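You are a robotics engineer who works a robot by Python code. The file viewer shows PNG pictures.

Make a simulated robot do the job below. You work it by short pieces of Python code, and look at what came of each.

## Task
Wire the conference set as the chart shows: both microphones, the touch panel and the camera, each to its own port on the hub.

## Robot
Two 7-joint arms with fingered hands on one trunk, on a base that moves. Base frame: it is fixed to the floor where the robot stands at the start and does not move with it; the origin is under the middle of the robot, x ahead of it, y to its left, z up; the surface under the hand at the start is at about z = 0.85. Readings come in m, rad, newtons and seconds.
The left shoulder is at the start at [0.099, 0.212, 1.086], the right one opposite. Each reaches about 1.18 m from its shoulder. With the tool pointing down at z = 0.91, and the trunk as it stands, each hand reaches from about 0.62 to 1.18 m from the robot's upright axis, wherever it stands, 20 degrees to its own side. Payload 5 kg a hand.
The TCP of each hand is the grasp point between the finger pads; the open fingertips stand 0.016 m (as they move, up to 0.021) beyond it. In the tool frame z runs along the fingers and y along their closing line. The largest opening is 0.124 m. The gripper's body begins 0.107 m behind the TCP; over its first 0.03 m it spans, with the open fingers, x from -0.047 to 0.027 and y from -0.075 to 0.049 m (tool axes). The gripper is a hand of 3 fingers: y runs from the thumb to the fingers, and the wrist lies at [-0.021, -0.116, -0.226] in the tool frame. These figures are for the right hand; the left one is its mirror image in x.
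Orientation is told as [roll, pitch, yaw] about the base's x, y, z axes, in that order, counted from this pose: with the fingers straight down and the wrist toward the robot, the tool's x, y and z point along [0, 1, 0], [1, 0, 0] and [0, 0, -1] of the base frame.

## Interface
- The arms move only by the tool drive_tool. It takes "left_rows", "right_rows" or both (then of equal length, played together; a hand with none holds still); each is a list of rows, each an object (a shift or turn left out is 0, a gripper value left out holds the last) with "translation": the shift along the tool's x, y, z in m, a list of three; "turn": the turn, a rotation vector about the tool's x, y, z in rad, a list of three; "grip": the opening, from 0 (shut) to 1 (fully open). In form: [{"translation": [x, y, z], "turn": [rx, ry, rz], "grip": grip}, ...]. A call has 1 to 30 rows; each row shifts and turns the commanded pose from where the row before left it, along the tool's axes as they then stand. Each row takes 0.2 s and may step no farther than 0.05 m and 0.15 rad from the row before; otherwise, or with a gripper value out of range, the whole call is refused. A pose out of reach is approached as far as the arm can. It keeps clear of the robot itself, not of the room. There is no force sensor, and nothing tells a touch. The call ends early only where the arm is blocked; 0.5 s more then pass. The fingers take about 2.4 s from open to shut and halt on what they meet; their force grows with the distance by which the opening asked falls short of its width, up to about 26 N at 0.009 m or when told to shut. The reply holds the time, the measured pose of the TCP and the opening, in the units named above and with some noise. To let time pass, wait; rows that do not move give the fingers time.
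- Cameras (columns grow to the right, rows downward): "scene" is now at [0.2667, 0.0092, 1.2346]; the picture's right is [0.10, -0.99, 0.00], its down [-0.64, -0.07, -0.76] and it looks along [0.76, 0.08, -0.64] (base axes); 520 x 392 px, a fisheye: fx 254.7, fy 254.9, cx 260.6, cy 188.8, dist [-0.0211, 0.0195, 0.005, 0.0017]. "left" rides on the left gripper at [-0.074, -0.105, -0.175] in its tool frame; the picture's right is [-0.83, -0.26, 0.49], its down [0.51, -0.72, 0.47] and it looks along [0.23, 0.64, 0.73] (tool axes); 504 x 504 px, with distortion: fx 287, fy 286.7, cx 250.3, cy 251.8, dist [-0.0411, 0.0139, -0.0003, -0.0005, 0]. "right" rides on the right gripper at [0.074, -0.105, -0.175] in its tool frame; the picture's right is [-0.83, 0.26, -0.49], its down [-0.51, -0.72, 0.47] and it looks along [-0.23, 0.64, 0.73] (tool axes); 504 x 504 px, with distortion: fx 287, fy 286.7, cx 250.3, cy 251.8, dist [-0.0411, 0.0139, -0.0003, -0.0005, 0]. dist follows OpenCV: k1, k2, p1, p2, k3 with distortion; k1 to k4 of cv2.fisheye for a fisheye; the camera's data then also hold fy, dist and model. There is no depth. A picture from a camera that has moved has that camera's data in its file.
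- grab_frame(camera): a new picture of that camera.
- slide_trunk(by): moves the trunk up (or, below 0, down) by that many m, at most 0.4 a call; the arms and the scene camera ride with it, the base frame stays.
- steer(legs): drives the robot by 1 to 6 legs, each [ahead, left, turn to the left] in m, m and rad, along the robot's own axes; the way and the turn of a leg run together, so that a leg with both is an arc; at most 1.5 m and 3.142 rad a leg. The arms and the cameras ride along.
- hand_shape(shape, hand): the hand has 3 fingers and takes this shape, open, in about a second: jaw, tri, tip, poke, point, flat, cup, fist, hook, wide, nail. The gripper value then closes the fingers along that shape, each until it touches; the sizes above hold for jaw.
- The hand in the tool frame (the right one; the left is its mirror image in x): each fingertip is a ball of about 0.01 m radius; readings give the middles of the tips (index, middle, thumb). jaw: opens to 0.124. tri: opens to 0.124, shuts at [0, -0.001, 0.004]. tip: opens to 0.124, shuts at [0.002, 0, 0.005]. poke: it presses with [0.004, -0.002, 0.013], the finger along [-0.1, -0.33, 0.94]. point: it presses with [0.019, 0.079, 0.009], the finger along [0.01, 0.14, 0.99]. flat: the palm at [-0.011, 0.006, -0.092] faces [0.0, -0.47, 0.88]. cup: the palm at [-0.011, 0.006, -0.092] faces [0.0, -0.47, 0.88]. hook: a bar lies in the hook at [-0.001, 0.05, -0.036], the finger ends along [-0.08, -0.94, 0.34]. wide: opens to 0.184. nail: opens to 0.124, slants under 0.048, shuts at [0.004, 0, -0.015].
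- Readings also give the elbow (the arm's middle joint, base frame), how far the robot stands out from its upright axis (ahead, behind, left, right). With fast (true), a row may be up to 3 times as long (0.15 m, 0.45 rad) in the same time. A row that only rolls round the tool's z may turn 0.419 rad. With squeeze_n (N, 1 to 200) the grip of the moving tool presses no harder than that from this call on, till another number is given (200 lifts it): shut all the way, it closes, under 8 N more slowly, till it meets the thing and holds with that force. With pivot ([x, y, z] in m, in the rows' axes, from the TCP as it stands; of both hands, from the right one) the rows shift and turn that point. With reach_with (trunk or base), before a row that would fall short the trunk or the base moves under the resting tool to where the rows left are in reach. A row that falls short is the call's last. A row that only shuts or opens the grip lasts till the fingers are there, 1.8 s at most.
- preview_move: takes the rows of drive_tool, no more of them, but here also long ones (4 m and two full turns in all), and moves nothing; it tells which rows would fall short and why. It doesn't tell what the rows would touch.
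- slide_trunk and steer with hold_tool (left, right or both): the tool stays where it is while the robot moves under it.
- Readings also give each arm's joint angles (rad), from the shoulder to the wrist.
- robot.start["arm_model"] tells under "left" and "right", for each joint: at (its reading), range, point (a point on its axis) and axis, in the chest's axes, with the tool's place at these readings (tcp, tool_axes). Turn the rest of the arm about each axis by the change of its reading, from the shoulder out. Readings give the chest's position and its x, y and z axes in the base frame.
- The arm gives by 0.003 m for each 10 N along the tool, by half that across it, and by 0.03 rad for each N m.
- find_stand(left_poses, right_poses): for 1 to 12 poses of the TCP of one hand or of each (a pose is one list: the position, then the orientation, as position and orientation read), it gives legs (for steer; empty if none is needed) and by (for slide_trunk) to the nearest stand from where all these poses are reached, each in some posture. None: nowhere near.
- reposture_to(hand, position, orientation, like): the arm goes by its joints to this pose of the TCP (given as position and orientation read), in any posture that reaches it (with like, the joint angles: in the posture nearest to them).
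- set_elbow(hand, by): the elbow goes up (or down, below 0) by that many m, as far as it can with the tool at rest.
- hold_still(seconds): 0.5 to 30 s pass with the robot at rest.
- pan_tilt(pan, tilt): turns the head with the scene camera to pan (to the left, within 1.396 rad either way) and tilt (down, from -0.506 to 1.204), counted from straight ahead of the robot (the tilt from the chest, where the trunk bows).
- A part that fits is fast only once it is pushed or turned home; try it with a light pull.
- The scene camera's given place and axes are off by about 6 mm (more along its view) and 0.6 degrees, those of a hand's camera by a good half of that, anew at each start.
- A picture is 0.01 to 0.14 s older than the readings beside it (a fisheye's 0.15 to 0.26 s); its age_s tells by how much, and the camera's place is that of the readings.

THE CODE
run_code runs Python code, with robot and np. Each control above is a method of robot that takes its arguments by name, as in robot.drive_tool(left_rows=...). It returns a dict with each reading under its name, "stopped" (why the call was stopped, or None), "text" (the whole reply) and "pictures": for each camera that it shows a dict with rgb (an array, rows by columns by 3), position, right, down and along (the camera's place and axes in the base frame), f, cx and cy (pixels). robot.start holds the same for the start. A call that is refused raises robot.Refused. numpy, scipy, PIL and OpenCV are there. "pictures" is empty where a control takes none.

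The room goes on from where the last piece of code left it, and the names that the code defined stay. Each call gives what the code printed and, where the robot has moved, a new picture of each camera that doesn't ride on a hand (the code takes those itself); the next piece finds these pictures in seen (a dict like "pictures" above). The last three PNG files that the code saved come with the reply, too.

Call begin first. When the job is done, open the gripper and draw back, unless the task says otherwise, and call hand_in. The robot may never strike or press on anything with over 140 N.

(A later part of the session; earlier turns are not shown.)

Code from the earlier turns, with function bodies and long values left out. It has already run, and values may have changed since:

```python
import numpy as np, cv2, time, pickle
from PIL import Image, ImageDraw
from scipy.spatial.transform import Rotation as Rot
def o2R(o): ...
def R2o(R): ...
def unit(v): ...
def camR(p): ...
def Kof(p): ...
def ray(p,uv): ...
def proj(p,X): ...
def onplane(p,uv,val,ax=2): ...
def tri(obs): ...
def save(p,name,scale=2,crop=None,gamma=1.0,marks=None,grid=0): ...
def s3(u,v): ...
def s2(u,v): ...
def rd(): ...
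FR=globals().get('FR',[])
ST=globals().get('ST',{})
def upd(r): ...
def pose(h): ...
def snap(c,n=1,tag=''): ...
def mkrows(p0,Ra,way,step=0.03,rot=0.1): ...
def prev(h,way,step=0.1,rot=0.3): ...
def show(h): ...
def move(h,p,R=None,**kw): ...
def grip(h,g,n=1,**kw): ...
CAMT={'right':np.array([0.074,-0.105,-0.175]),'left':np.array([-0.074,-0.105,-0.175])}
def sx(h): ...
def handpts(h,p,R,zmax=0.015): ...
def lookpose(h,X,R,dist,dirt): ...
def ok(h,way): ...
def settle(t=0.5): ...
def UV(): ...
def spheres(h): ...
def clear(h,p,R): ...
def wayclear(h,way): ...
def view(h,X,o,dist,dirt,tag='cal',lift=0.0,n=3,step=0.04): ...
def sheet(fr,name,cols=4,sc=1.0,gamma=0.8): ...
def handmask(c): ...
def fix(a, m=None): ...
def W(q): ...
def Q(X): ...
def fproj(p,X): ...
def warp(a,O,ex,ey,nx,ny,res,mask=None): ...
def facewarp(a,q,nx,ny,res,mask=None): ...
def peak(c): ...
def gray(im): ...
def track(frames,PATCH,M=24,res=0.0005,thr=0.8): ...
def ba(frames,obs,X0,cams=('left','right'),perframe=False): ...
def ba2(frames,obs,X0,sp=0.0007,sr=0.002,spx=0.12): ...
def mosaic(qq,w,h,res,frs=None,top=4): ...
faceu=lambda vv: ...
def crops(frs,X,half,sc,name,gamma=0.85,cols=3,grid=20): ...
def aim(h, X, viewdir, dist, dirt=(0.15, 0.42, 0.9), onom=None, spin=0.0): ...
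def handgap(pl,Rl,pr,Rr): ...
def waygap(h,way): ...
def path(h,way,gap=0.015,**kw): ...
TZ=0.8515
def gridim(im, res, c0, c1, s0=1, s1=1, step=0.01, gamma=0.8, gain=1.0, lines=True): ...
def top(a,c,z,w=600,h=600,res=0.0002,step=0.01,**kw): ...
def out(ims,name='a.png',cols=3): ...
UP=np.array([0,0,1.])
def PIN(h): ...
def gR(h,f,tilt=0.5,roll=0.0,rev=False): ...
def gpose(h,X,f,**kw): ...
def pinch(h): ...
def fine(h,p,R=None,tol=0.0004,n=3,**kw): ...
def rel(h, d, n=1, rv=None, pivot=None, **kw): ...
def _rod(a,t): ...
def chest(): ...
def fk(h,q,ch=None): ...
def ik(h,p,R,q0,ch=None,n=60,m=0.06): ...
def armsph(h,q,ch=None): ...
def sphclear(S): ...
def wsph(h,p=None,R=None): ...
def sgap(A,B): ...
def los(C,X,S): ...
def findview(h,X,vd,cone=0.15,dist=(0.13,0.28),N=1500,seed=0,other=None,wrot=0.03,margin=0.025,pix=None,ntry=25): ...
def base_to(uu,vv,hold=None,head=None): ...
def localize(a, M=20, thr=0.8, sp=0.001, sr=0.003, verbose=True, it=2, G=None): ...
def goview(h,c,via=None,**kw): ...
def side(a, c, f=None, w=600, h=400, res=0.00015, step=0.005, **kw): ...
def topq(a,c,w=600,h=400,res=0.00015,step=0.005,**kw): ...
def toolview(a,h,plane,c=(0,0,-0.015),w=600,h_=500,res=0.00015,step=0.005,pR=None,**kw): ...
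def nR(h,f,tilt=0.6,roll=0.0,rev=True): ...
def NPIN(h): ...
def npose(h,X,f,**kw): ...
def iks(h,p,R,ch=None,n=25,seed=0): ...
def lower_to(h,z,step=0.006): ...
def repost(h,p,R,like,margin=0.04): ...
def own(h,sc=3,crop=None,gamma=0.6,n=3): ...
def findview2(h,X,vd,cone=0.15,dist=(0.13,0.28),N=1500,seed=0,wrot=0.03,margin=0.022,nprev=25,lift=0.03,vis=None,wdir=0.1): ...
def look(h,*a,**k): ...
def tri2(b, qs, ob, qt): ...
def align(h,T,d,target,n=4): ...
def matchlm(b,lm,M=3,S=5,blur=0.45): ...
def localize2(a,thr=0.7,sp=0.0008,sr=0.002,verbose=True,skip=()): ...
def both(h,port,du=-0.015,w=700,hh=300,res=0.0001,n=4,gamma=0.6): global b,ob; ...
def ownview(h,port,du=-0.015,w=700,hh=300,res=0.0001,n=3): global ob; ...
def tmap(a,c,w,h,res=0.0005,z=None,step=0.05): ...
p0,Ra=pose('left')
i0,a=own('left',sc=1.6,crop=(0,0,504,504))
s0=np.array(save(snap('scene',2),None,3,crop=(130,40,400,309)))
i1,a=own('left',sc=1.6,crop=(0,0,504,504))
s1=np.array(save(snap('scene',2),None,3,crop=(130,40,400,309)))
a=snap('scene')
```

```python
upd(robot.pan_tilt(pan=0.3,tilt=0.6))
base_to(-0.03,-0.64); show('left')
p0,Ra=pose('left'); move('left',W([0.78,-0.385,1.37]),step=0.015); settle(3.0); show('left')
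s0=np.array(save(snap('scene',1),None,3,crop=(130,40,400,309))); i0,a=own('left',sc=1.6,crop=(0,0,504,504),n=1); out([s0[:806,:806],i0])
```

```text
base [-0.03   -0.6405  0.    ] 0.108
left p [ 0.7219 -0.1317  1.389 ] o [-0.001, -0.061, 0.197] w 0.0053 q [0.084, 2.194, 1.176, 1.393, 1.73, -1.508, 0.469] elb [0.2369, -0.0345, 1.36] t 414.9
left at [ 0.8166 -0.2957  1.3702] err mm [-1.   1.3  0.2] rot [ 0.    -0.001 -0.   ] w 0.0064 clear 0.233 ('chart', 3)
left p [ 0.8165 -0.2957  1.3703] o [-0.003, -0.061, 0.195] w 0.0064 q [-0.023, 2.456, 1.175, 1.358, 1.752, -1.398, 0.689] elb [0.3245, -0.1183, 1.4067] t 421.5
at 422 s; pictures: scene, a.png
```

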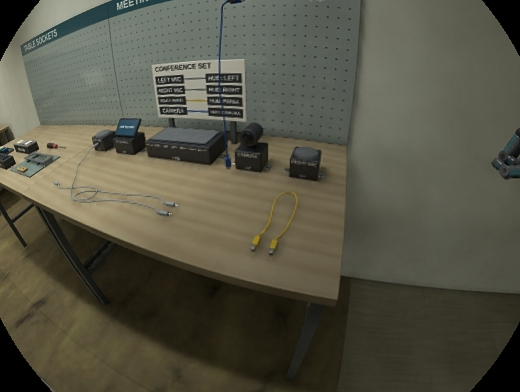

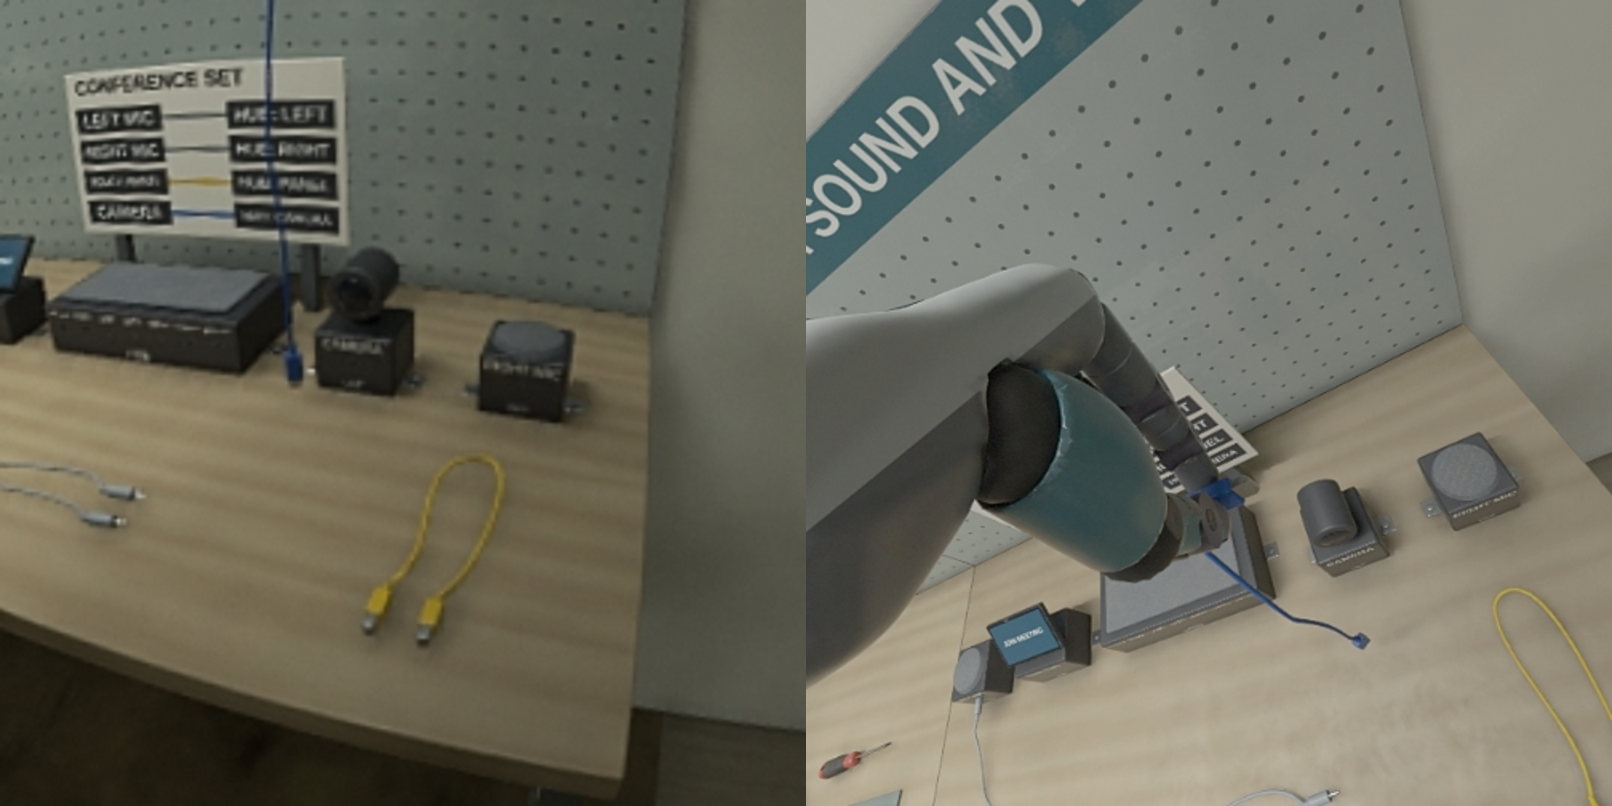

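```python
p0,Ra=pose('left'); R2=Rot.from_rotvec([0,0,0.4]).as_matrix()@Ra
path('left',[(W([0.78,-0.385,1.305]),Ra),(W([0.755,-0.345,1.26]),Ra),(W([0.73,-0.28,1.195]),Ra),(W([0.715,-0.20,1.115]),Ra),(W([0.715,-0.12,1.03]),Ra),(W([0.76,-0.10,0.96]),R2)],step=0.012); settle(); show('left')
s0=np.array(save(snap('scene',1),None,3,crop=(80,90,350,359))); i0,a=own('left',sc=1.6,crop=(0,0,504,504),n=1); out([s0[:806,:806],i0])
```

```text
left at [ 0.7676 -0.0167  0.96  ] err mm [ 1.2 -0.7  0. ] rot [-0.002 -0.    -0.   ] w 0.0053 clear 0.094 ('table', 2)
left p [ 0.7672 -0.0168  0.9605] o [-0.006, -0.063, 0.594] w 0.0053 q [-0.241, 1.909, 0.855, 1.754, 1.166, -1.103, 1.091] elb [0.2198, 0.0355, 1.202] t 432.7
at 433 s; pictures: scene, a.png
```

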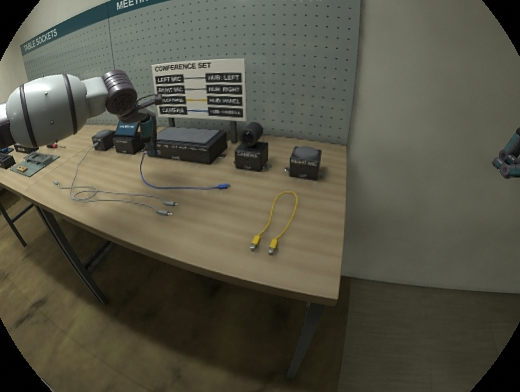

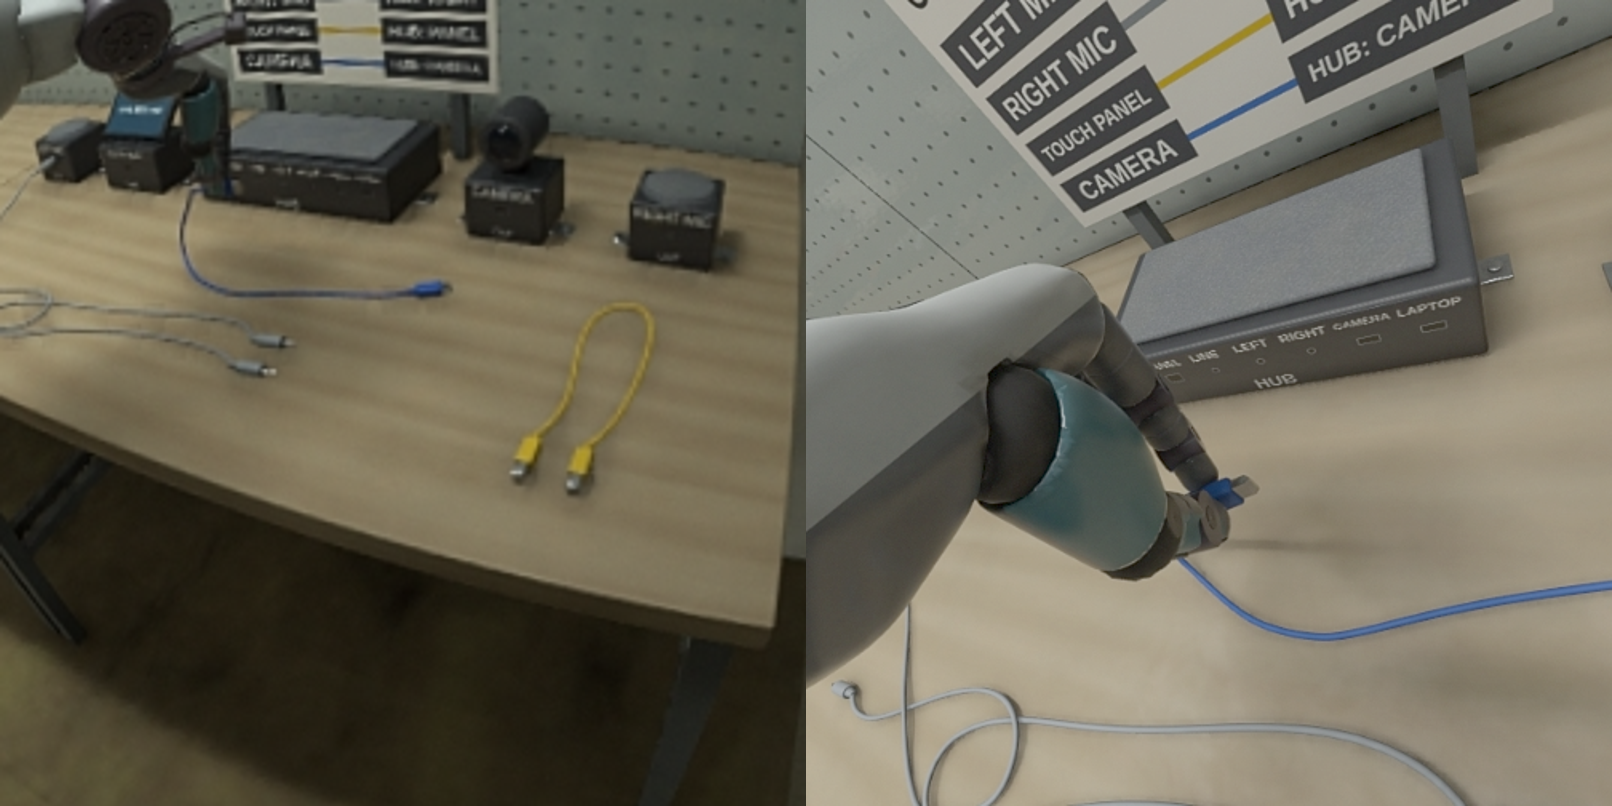

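```python
fdir=W([np.cos(0.6),-np.sin(0.6),0])
pa,Ra_=gpose('left',W([0.79,-0.125,TZ+0.04]),fdir,tilt=0.0,rev=True)
for sgn in(1,-1):
    pb,Rb=gpose('left',W([0.79,-0.125,TZ+0.03]),fdir,tilt=0.0,rev=True,roll=sgn*0.8); t=np.array(ST['left_fingertips'])
    print(sgn,(pb+Rb@t[0])[2]-TZ,(pb+Rb@t[2])[2]-TZ,clear('left',pb,Rb))
    if (Rb@t[0])[2]<(Rb@t[2])[2]: SG=sgn
pb,Rb=gpose('left',W([0.79,-0.125,TZ+0.03]),fdir,tilt=0.0,rev=True,roll=SG*0.8)
path('left',[(pa,Ra_),(pb,Rb)],step=0.012,rot=0.08,margin=0.002); settle(); show('left'); print(Q(np.array(pinch('left'))))
i0,a=own('left'); out([i0]); 
```

```text
1 0.03928415969552734 0.021321851973600148 (np.float64(0.0068378666703101665), 'table', 13)
-1 0.021116039243945894 0.03848251457307206 (np.float64(0.0016838083560601902), 'table', 8)
Traceback (most recent call last):
  File "code73", line 9, in <module>
    path('left',[(pa,Ra_),(pb,Rb)],step=0.012,rot=0.08,margin=0.002); settle(); show('left'); print(Q(np.array(pinch('left'))))
    ~~~~^^^^^^^^^^^^^^^^^^^^^^^^^^^^^^^^^^^^^^^^^^^^^^^^^^^^^^^^^^^^
Exception: too close: (np.float64(0.0016838083560598571), 'table', 8)
at 433 s; pictures: none, as the robot has not moved
```

```python
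lib13=r'''
_sph0=globals().get('_sph0',spheres)
def spheres(h):
    sh=ST[h+'_shape']; s=sx(h)
    if sh not in('tip','nail'): return _sph0(h)
    T=np.array(ST[h+'_fingertips']); yi,yt=T[0][1],T[2][1]
    S=[(T[0],0.0095),(T[1],0.0105),(T[2],0.0105)]
    if sh=='tip': L=[(0.006,yi+0.0145,-0.010,0.012),(0.009,yi+0.027,-0.044,0.014),(0.002,yt-0.021,-0.012,0.013)]
    else: L=[(0.006,yi+0.023,-0.019,0.012),(0.009,yi+0.046,-0.047,0.014),(0.004,yt-0.026,-0.021,0.013)]
    L+=[(0.012,0.04,-0.095,0.017),(-0.018,0.04,-0.095,0.017),(-0.016,0.033,-0.037,0.014),(-0.014,0.003,-0.04,0.013),(0.003,yt-0.035,-0.058,0.017),(0,-0.045,-0.09,0.028),
        (-0.022,0.0,-0.135,0.025),(0.008,0.0,-0.135,0.025),(-0.022,-0.05,-0.13,0.025),(-0.021,-0.075,-0.17,0.045),(-0.021,-0.116,-0.226,0.065)]
    S+=[(np.array([s*a,b,c]),r) for a,b,c,r in L]; S.append((CAMT[h],0.025)); return S
'''
open('lib13.py','w').write(lib13); exec(lib13)
print(clear('left',pb,Rb))
path('left',[(pa,Ra_),(pb,Rb)],step=0.012,rot=0.08,margin=0.002); settle(); show('left'); print(Q(np.array(pinch('left'))),clear('left',*pose('left')))
i0,a=own('left'); out([i0]); 
```

```text
(np.float64(0.010091203717475627), 'table', 3)
left at [ 0.7988 -0.0339  0.8866] err mm [-0.   0.2  2.1] rot [ 0.005  0.    -0.001] w 0.0055 clear 0.010 ('table', 3)
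left p [ 0.7992 -0.0339  0.8864] o [0.085, 0.732, 1.199] w 0.0045 q [-0.667, 2.25, 1.037, 1.009, 1.939, -1.515, 1.075] elb [0.3851, -0.0351, 1.1902] t 437.5
[[ 0.7956 -0.1174  0.8745]
 [ 0.7857 -0.1305  0.8912]] (np.float64(0.01202062359226752), 'table', 3)
at 438 s; pictures: scene, a.png
```

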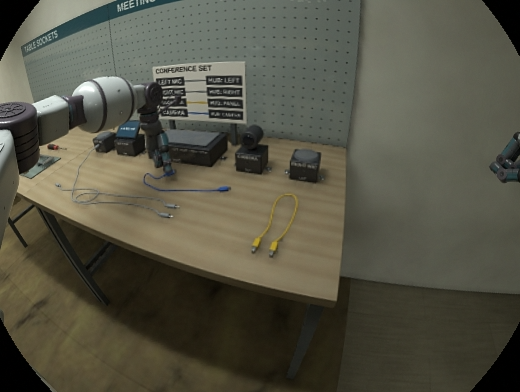

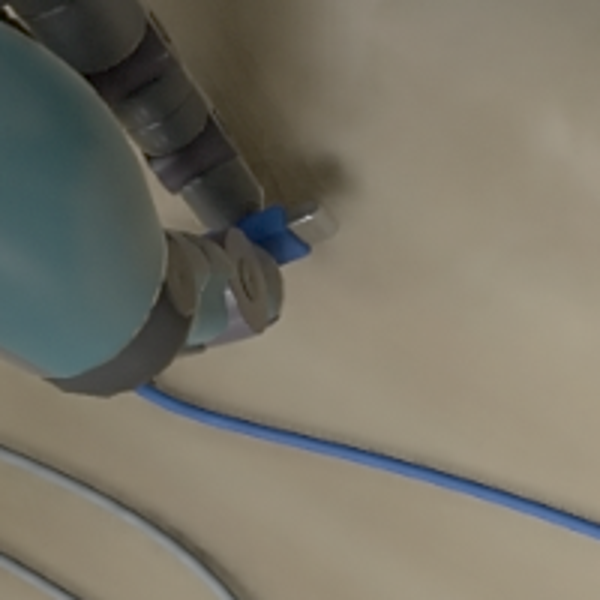

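```python
rel('left',[0,0,-0.0075],n=3); settle(); print(Q(np.array(pinch('left'))))
grip('left',0.12,n=2,squeeze_n=200); settle(); i0,a=own('left')
p0,Ra=pose('left'); lat=np.cross(UP,fdir)
rel('left',lat*0.02+UP*0.003,n=4); rel('left',lat*0.01+UP*0.03,n=3); settle(); i1,a=own('left')
path('left',[(W([0.77,-0.06,0.93]),o2R([-0.3,0,0.5]))]); settle()
a=snap('left',3); out([i0,i1,tmap(a,(0.79,-0.125),600,600,res=0.0002,z=TZ+0.008,step=0.01)])
```

```text
[[ 0.7948 -0.1172  0.8656]
 [ 0.7849 -0.1303  0.8823]]
left width 0.0142 tips [[-0.0022, 0.0164, 0.0047], [0.0129, -0.0043, -0.059], [0.0, -0.0174, 0.0032]]
left at [0.7721 0.0252 0.9285] err mm [ 0.2  0.3 -1.5] rot [0.001 0.002 0.004] w 0.0142 clear 0.030 ('hub', 6)
at 448 s; pictures: scene, a.png
```

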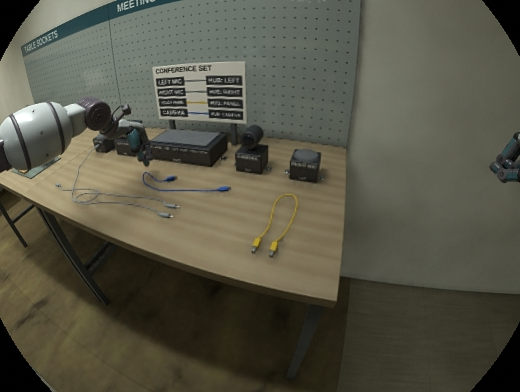

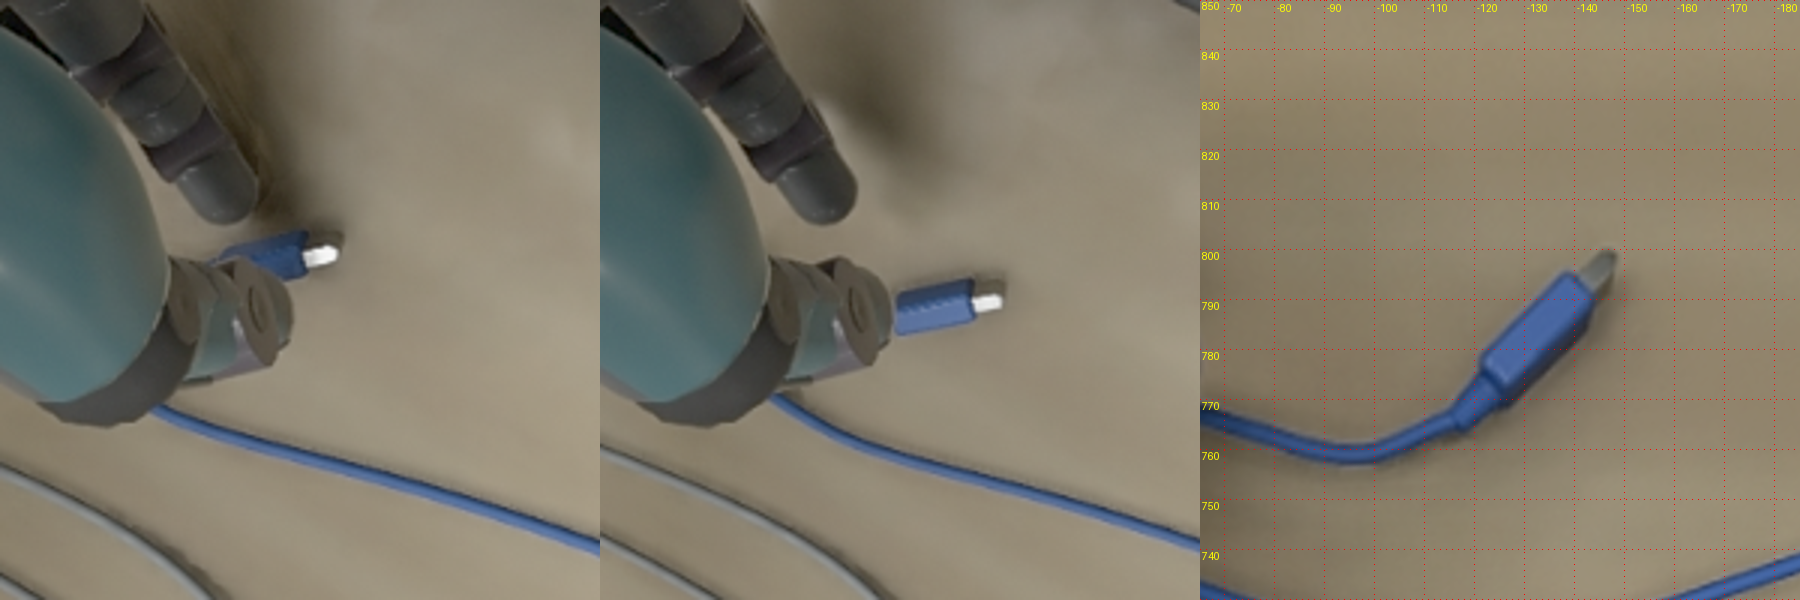

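```python
a1=a
path('left',[(W([0.75,-0.26,0.93]),o2R([-0.35,-0.2,0.2]))]); settle(); a2_=snap('left',3)
path('left',[(W([0.78,-0.30,0.93]),o2R([-0.3,0.3,0.3]))]); settle(); a3_=snap('left',3)
out([tmap(a2_,(0.775,-0.375),600,500,res=0.0002,z=TZ+0.008,step=0.01),tmap(a3_,(0.775,-0.375),600,500,res=0.0002,z=TZ+0.008,step=0.01)]); save(a2_,'b.png',1.6,gamma=0.8)
```

```text
left at [ 0.7748 -0.1755  0.9311] err mm [0.8 0.6 1.1] rot [-0.     0.002  0.001] w 0.0142 clear 0.062 ('table', 2)
left at [ 0.8075 -0.2144  0.9312] err mm [-0.7 -1.8  1.2] rot [-0.005  0.002 -0.006] w 0.0142 clear 0.044 ('camera', 4)
at 452 s; pictures: scene, a.png, b.png
```

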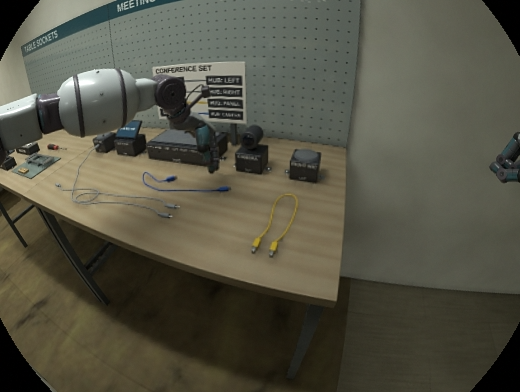

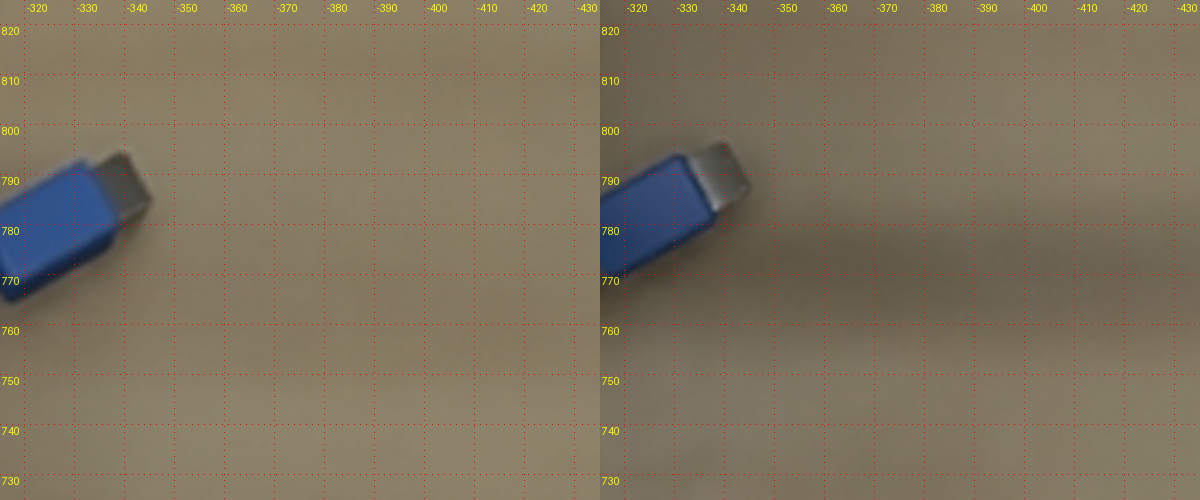

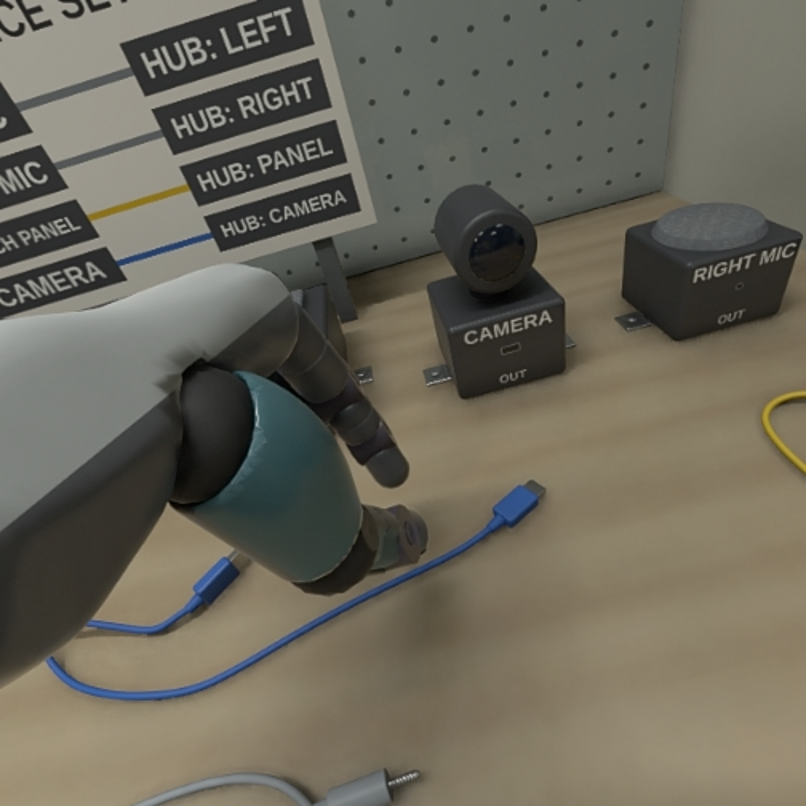

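```python
p,R=pose('left'); move('left',p+W([-0.03,0.03,0.01]))
base_to(0.0,-0.67,'left')
upd(robot.hand_shape(shape='nail',hand='left')); grip('left',0.22,n=2)
f=W([0.47,-0.88,0]); f=unit(f); Xf=W([0.787,-0.3345,0])
pg,Rg=npose('left',Xf-f*0.017+UP*(TZ+0.0105),f,tilt=0.5)
path('left',[(pg+UP*0.05-f*0.02,Rg),(pg+UP*0.02-f*0.02,Rg)]); settle(); show('left')
a=localize2(snap('left',4))
def along(a,X,f,z,w=700,h=400,res=0.0001,step=0.005,gamma=0.7):
    f=unit(f); l=np.cross(UP,f); X=np.r_[X[:2],z]
    return gridim(warp(a,X,f,-l,w,h,res),res,0,0,1,-1,step,gamma=gamma)
a=fix(FR[a['id']])
out([along(a,Xf-f*0.01,f,TZ+0.0085),along(fix(a3_),Xf-f*0.01,f,TZ+0.0085)])
```

```text
left at [ 0.7752 -0.1875  0.9397] err mm [ 0.8  0.4 -1.4] rot [-0.    -0.003  0.   ] w 0.0142 clear 0.052 ('camera', 4)
base [-0.0003 -0.6686  0.    ] 0.114
left width 0.0291 tips [[-0.0044, 0.0231, -0.0156], [0.0133, -0.0041, -0.0571], [-0.0031, -0.0262, -0.0159]]
left at [ 0.8009 -0.2197  0.8668] err mm [-0.2 -1.5  0.3] rot [-0.002  0.005 -0.005] w 0.0284 clear 0.020 ('table', 2)
left p [ 0.8008 -0.2196  0.8668] o [-0.499, 0.005, 0.596] w 0.0284 q [-0.553, 1.861, 0.969, 1.99, 0.965, -0.738, 1.672] elb [0.2518, 0.019, 1.1567] t 460.7
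loc 116 13 ['panel.p', 'line.t', 'line.p', 'left.t', 'left.p', 'dcam.t1', 'dcam.t2', 'dcam.b', 'dcam.p'] res 0.10 shift [ 1.3 -0.3  0.9] rot [ 2.6 -0.6  1.2]
at 461 s; pictures: scene, a.png
```

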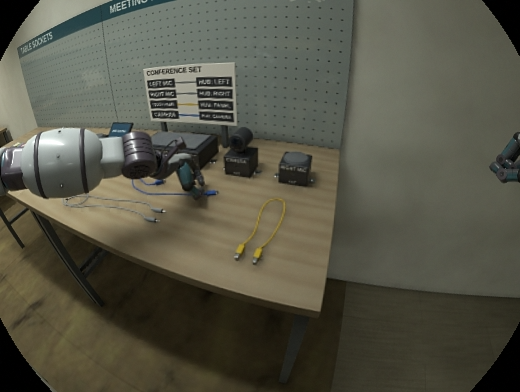

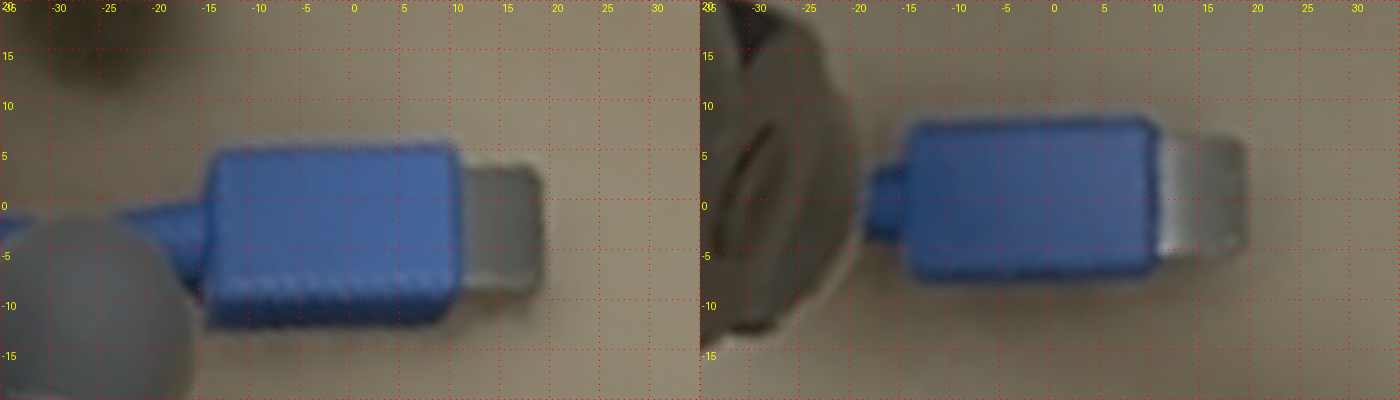

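```python
def nail_down(h,X,f,tilt=0.5,yaw=0.04,press=0.0012):
    # X: where the middle between the two tips is to stand (x,y)
    f=Rot.from_rotvec([0,0,yaw*-sx(h)]).as_matrix()@unit(f)
    R=nR(h,f,tilt=tilt); t=np.array(ST[h+'_fingertips']); c=(t[0]+t[2])/2
    pg=np.r_[X[:2],TZ+0.0105]-R@c
    fine(h,pg+UP*0.014,R,n=2,margin=0.0)
    p,_=pose(h); d=pg+UP*0.003-p; rel(h,d,n=3); settle()
    p,_=pose(h); d=pg-UP*press-p; rel(h,d,n=2); settle()
    print('down',np.round((pose(h)[0]-pg)*1e3,1),np.round((np.array(pinch(h))[:,2]-TZ)*1e3,1))
def nail_lift(h,sq=5,dz=0.024):
    grip(h,0.0,n=2,squeeze_n=sq); settle(0.5); print('tips z',np.round((np.array(pinch(h))[:,2]-TZ)*1e3,1))
    i1,a=own(h); rel(h,[0,0,dz],n=4); settle(); print('w',ST[h+'_grip_width'],ST[h+'_fingertips']); i2,a=own(h); return [i1,i2]
l=np.cross(UP,f)
nail_down('left',Xf+f*(-0.016)-l*0.002,Rot.from_rotvec([0,0,0.02]).as_matrix()@f)
i0,a=own('left')
out([i0]+nail_lift('left'))
```

```text
left fine err [-0.4  0.5 -0.2] [-0.    -0.001 -0.004]
down [-1.6  0.4 -1.1] [9.2 9.9]
left width 0.0111 tips [[-0.0064, 0.0144, -0.0149], [0.013, -0.0049, -0.0664], [-0.0031, -0.0185, -0.0174]]
tips z [ 9.7 10.2]
w 0.0106 [[-0.0064, 0.0144, -0.0149], [0.0133, -0.0039, -0.0652], [-0.0031, -0.0195, -0.0157]]
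at 470 s; pictures: scene, a.png
```

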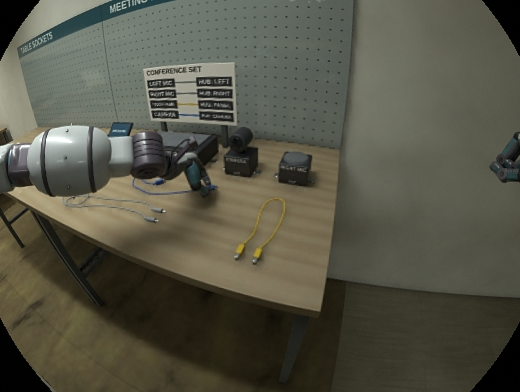

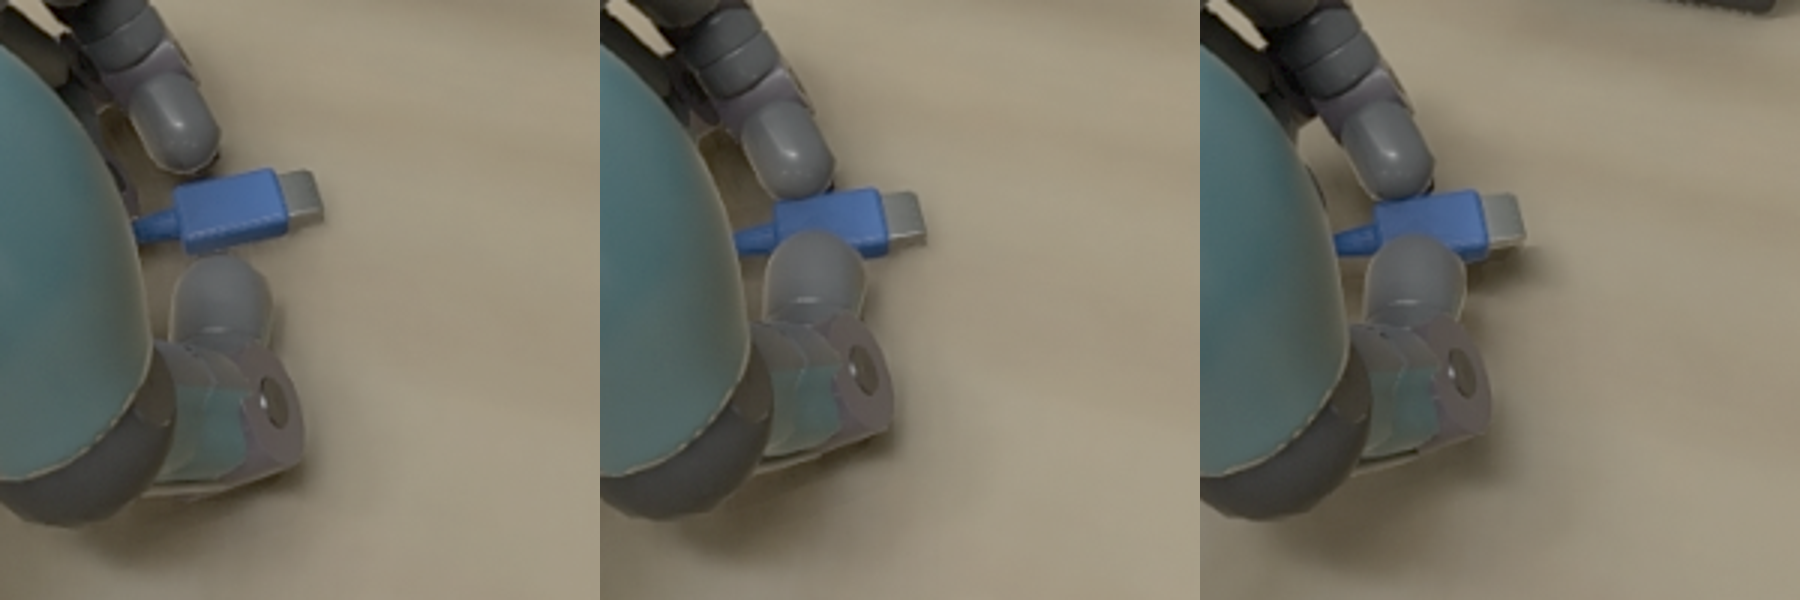

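```python
grip('left',0.0,n=2,squeeze_n=10); settle()
p,R=pose('left'); move('left',p+W([-0.01,-0.04,0.03]),step=0.012); settle()
c=np.mean(pinch('left'),0)+f*0.015; print(Q(c))
look('right',c,W([-0.05,1,-0.25]),dist=(0.2,0.42),cone=0.2,N=1500)
b=localize2(snap('right',4)); ob=localize2(snap('left',4)); crops([b,ob],c,30,10,'a.png',cols=2,gamma=0.7,grid=10); save(b,'b.png',1.5,gamma=0.7)
```

```text
left width 0.0085 tips [[-0.0061, 0.0129, -0.0139], [0.0131, -0.004, -0.067], [-0.0033, -0.0176, -0.016]]
left at [ 0.8054 -0.2783  0.8978] err mm [ 0.7 -1.1  0.1] rot [-0.     0.     0.002] w 0.0086 clear 0.026 ('table', 2)
[ 0.7735 -0.3767  0.9132]
view d=0.372 w [ 0.08  0.96 -0.26] pix [ 89. 228.] p [ 0.8754 -0.5611  1.0053] o [-0.52 -0.79  1.8 ] q [-0.91  2.55  1.41  1.5   0.23  0.39  0.99] [84, 0, 0, 0]
right at [ 0.93   -0.4599  1.0077] err mm [-1.7  1.8  2.4] rot [ 0.004  0.002 -0.003] w 0.0 clear 0.065 ('rmic', 13)
arm clear 0.097 [-1.159, 2.552, 1.791, 1.508, 2.615, -0.414, -1.566]
loc 120 11 ['right.t', 'camera.t', 'laptop.t', 'dcam.t1', 'dcam.t2', 'dcam.b', 'dcam.p', 'rmic.t1', 'rmic.t2', 'rmic.b', 'rmic.p'] res 0.06 shift [ 1.1 -0.1 -1.2] rot [-0.3 -0.2 -2.4]
loc 121 24 ['panel.p', 'line.t', 'line.p', 'left.t', 'dcam.t1', 'dcam.t2', 'dcam.b', 'dcam.p', 'rmic.t1', 'rmic.b', 'rmic.p'] res 0.08 shift [ 0.3  0.8 -0.1] rot [ 1.  -0.1  0.3]
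at 478 s; pictures: scene, a.png, b.png
```

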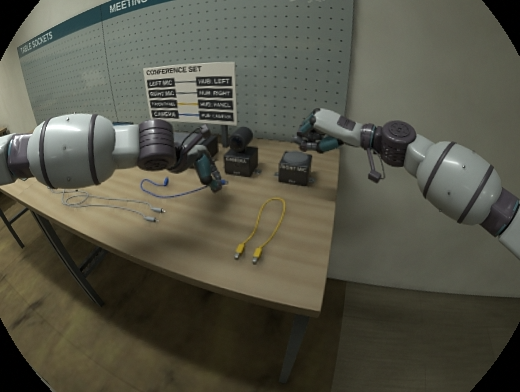

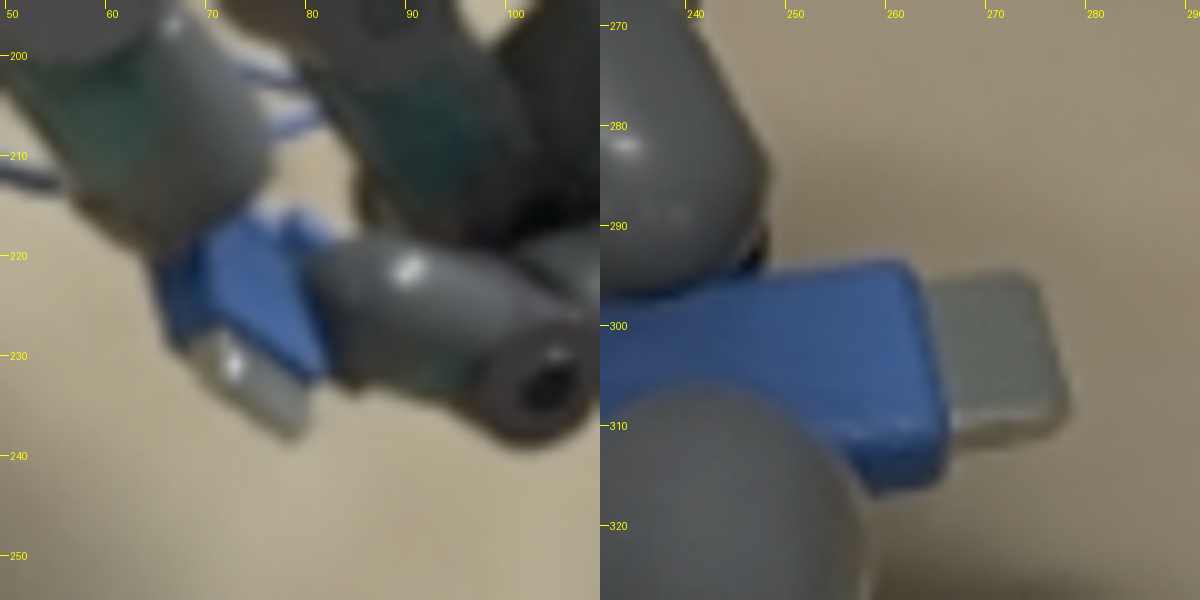

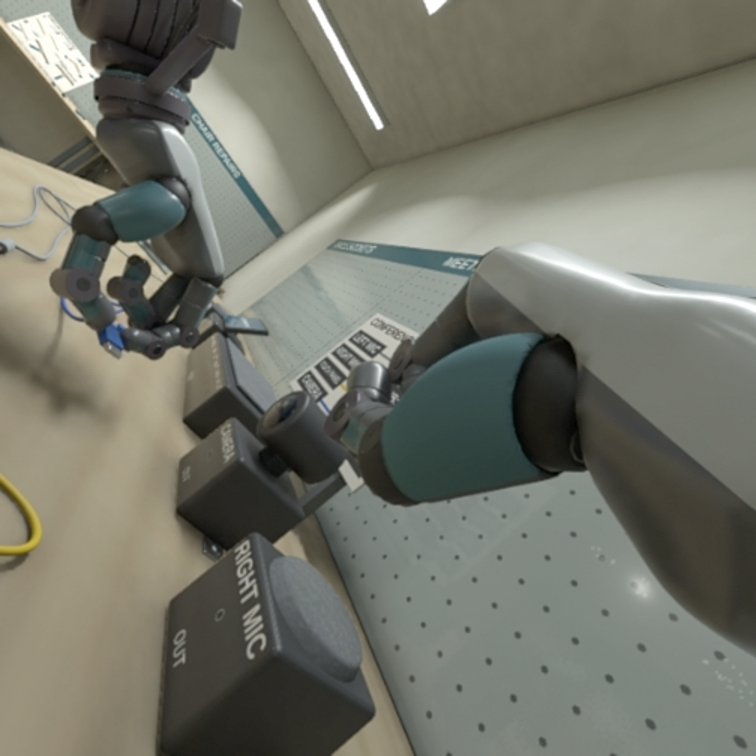

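```python
lib14=r'''
def _prism(secs,ring):
    # secs: list of (x, half width, half height); ring: unit outline -> faces
    V=[np.array([[x]+list(q) for q in ring(a,b)]) for x,a,b in secs]; n=len(V[0]); F=[]
    for k in range(len(V)-1):
        for i in range(n): F.append((np.array([V[k][i],V[k][(i+1)%n],V[k+1][(i+1)%n],V[k+1][i]]),(k,i)))
    F.append((V[-1],('f',0))); F.append((V[0][::-1],('r',0)))
    c=np.mean(np.vstack(V),0); out=[]
    for P,tag in F:
        nrm=unit(np.cross(P[1]-P[0],P[2]-P[1])); nrm*=np.sign(nrm@(P.mean(0)-c)); out.append((P,nrm,tag))
    return out
def _oct(c): return lambda a,b:[(a,b-c),(a-c,b),(-a+c,b),(-a,b-c),(-a,-b+c),(-a+c,-b),(a-c,-b),(a,-b+c)]
def _circ(n): return lambda a,b:[(a*np.cos(t),b*np.sin(t)) for t in np.arange(n)*2*np.pi/n]
def mkmodel(kind):
    if kind=='usb': return dict(L=0.009,parts=[_prism([(-0.025,0.008,0.00425),(-0.0007,0.008,0.00425),(0,0.0073,0.0036)],_oct(0.0008)),_prism([(0,0.006,0.00225),(0.0075,0.006,0.00225),(0.009,0.0052,0.0015)],_oct(0.0004))])
    if kind=='rj': return dict(L=0.013,parts=[_prism([(-0.025,0.0075,0.006),(-0.0007,0.0075,0.006),(0,0.0068,0.0053)],_oct(0.0008)),_prism([(0,0.00585,0.004),(0.0112,0.00585,0.004),(0.013,0.0046,0.0028)],_oct(0.0004))])
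    if kind=='jack': return dict(L=0.014,parts=[_prism([(-0.026,0.00575,0.00575),(0,0.00575,0.00575)],_circ(16)),_prism([(0,0.00175,0.00175),(0.0128,0.00175,0.00175),(0.014,0.0009,0.0009)],_circ(8))])
MODEL={k:mkmodel(k) for k in('usb','rj','jack')}
def _faces(a,M,O,R):
    c=R.T@(a['position']-O); parts=M['parts'] if c[0]>0 else M['parts'][::-1]
    for part in parts:
        k=0 if part is M['parts'][0] else 1
        for j,(P,n,tag) in enumerate(part):
            if n@(c-P[0])>0: yield (k,j),fproj(a,P@R.T+O)
def _render(a,M,O,R,box,keys,S=6,blur=0.55):
    x0,y0,x1,y1=box; I=np.zeros(((y1-y0)*S,(x1-x0)*S),np.uint8)
    for key,uv in _faces(a,M,O,R):
        if key not in keys: continue
        cv2.fillConvexPoly(I,np.round(((uv-[x0,y0]+.5)*S-.5)*16).astype(np.int32),keys[key],cv2.LINE_8,4)
    out=[]
    for k in range(max(keys.values())+1):
        m=cv2.GaussianBlur((I==k).astype(np.float32),(0,0),blur*S); out.append(cv2.resize(m,(x1-x0,y1-y0),interpolation=cv2.INTER_AREA).ravel())
    return np.array(out).T
def fingermask(a,h,box,pR,grow=0.0018):
    p,R=pR; S=spheres(h); x0,y0,x1,y1=box; i,j=np.meshgrid(np.arange(x0,x1),np.arange(y0,y1)); D=ray(a,np.c_[i.ravel(),j.ravel()].astype(float)); ok=np.ones(len(D),bool)
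    for (A,ra),(B,rb) in((S[0],S[3]),(S[2],S[5])):
        for s in np.linspace(0,1,6):
            c=R@(A+(B-A)*s)+p-a['position']; ok&=np.linalg.norm(np.cross(D,c),axis=1)>ra+(rb-ra)*s+grow
    return ok
def fitplug(kind,views,O,R,h=None,pR=None,it=8,name='a.png',prior=(0.003,0.15)):
    M=MODEL[kind]; V=[]
    O0,R0_=O.copy(),R.copy()
    for rnd in range(2):
        V=[]
        for a in views:
            fs=list(_faces(a,M,O,R)); uv=np.vstack([f[1] for f in fs]); box=tuple(np.r_[np.floor(uv.min(0))-5,np.ceil(uv.max(0))+6].astype(int))
            keys={}; 
            for k,part in enumerate(M['parts']):
                for j,(P,n,tag) in enumerate(part):
                    if n@unit(R.T@(a['position']-O))>-0.15: keys[(k,j)]=len(keys)+1
            A=_render(a,M,O,R,box,keys); hh,ww=box[3]-box[1],box[2]-box[0]
            near=cv2.dilate((A[:,0]<0.5).reshape(hh,ww).astype(np.uint8),np.ones((7,7))).ravel()>0
            if h: near&=fingermask(a,h,box,pR or pose(h))
            i,j=np.meshgrid(np.linspace(-1,1,ww),np.linspace(-1,1,hh))
            V.append(dict(a=a,box=box,keys=keys,m=near,I=a['rgb'][box[1]:box[3],box[0]:box[2]].reshape(-1,3).astype(float),i=i.ravel(),j=j.ravel(),w=np.ones(near.sum()),bl=1.0 if rnd==0 else 0.55))
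        def design(v,O,R):
            A=_render(v['a'],M,O,R,v['box'],v['keys'],blur=v['bl']); return np.c_[A,A[:,0]*v['i'],A[:,0]*v['j']][v['m']]
        def step(O,R,x): return O+R@x[:3],R@Rot.from_rotvec(x[3:]).as_matrix()
        for k in range(it):
            Js=[];rs=[]
            for v in V:
                I=v['I'] if v['bl']<0.6 else cv2.GaussianBlur(v['I'].reshape(v['box'][3]-v['box'][1],-1,3),(0,0),0.8).reshape(-1,3); I=I[v['m']]
                A=design(v,O,R); w=v['w'][:,None]; nk=len(v['keys'])
                # colours of a part are tied loosely together
                T=np.zeros((nk,A.shape[1])); ks=list(v['keys'])
                for n_,key in enumerate(ks):
                    same=[v['keys'][q] for q in ks if q[0]==key[0]]; T[n_,same]-=1/len(same); T[n_,v['keys'][key]]+=1
                B=np.r_[A*w,0.25*T]; Pi=np.linalg.pinv(B); C=Pi[:,:len(A)]@(I*w); r=I-A@C
                v['w']=1/np.sqrt(1+(np.linalg.norm(r,axis=1)/18)**2); v['C']=C; v['r']=r
                J=[]
                for d in range(6):
                    e=np.zeros(6); e[d]=0.00025 if d<3 else 0.025
                    g=(design(v,*step(O,R,e))-design(v,*step(O,R,-e)))@C/(2*e[d])*w
                    g=g-(B@(Pi[:,:len(A)]@g))[:len(A)]; J.append(g.ravel())
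                Js.append(np.array(J).T/8); rs.append((r*w).ravel()/8)
            Pw=np.diag([1/prior[0]]*3+[1/prior[1]]*3); 
            if kind=='jack': Pw[3,3]=1e3
            x0=np.r_[R.T@(O0-O),Rot.from_matrix(R.T@R0_).as_rotvec()]
            J=np.vstack(Js+[Pw]); x=np.linalg.lstsq(J,np.r_[np.concatenate(rs),Pw@x0],rcond=None)[0]; O,R=step(O,R,x)
    print('fit rms',[round(float(np.sqrt((v['r']**2).mean())),1) for v in V],'sd',np.round(np.sqrt(np.diag(np.linalg.inv(J.T@J)))*[1e3,1e3,1e3,1,1,1]*3,3))
    if name: overlay(kind,views,O,R,name)
    return O,R
def overlay(kind,views,O,R,name='a.png',size=560):
    M=MODEL[kind]; ims=[]
    for a in views:
        uv=np.round(fproj(a,O-R[:,0]*0.005)); half=int(0.027*287/np.linalg.norm(a['position']-O)); sc=size/(2*half)
        im=save(a,None,sc,crop=(uv[0]-half,uv[1]-half,uv[0]+half,uv[1]+half),gamma=0.7).resize((size,size)); d=ImageDraw.Draw(im)
        for key,P in _faces(a,M,O,R):
            P=(P-(uv-half)+.5)*sc; d.line([tuple(q) for q in np.r_[P,P[:1]]],fill=(255,40,40))
        ims.append(np.array(im))
    out(ims,name)
def rpy(R):
    u,v=UV(); return Rot.from_matrix(np.c_[u,v,UP].T@R).as_euler('xyz')
'''
open('lib14.py','w').write(lib14); exec(lib14)
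X,e=tri([(b,(74,234)),(ob,(277,302.5))]); print(Q(X),e)
Rp=np.c_[f,np.cross(UP,f),UP]; Rp=Rot.from_rotvec([0,0,-0.1]).as_matrix()@Rp
t0=time.time(); O,Rp=fitplug('usb',[b,ob],X-Rp[:,0]*0.009,Rp,'left'); print(Q(O),rpy(Rp),time.time()-t0)
```

```text
[ 0.7766 -0.3869  0.9055] [array([0.9, 0.2]), array([-0.2,  1.2])]
fit rms [11.9, 7.7] sd [0.091 0.11  0.104 0.019 0.01  0.013]
[ 0.7739 -0.3784  0.9054] [ 0.0395  0.0779 -1.0855] 7.789380073547363
at 478 s; pictures: a.png
```

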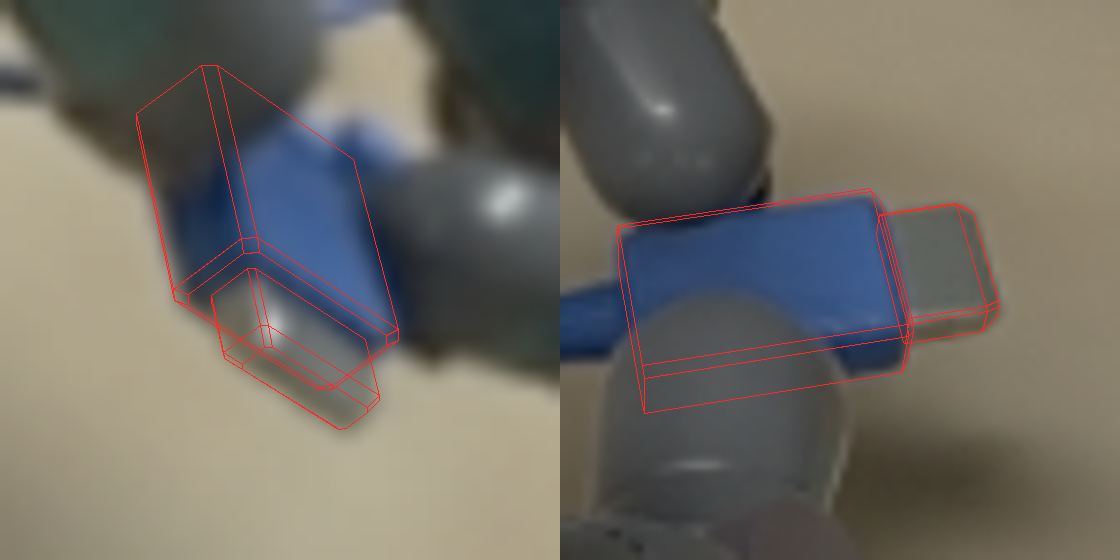

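```python
O1,R1=fitplug('usb',[ob],O,Rp,'left',name=None,prior=(0.001,0.1)); print(Q(O1),rpy(R1))
O2,R2=fitplug('usb',[b],O,Rp,'left',name=None,prior=(0.001,0.1)); print(Q(O2),rpy(R2))
ims=[]
overlay('usb',[ob],O1,R1,'a.png'); overlay('usb',[b],O2,R2,'b.png')
```

```text
fit rms [7.5] sd [0.277 0.471 0.968 0.041 0.036 0.021]
[ 0.7756 -0.378   0.9026] [ 0.0809  0.1071 -1.0794]
fit rms [11.8] sd [1.019 0.667 0.46  0.026 0.016 0.028]
[ 0.774  -0.3778  0.9052] [ 0.0283  0.0959 -1.0487]
at 478 s; pictures: a.png, b.png
```

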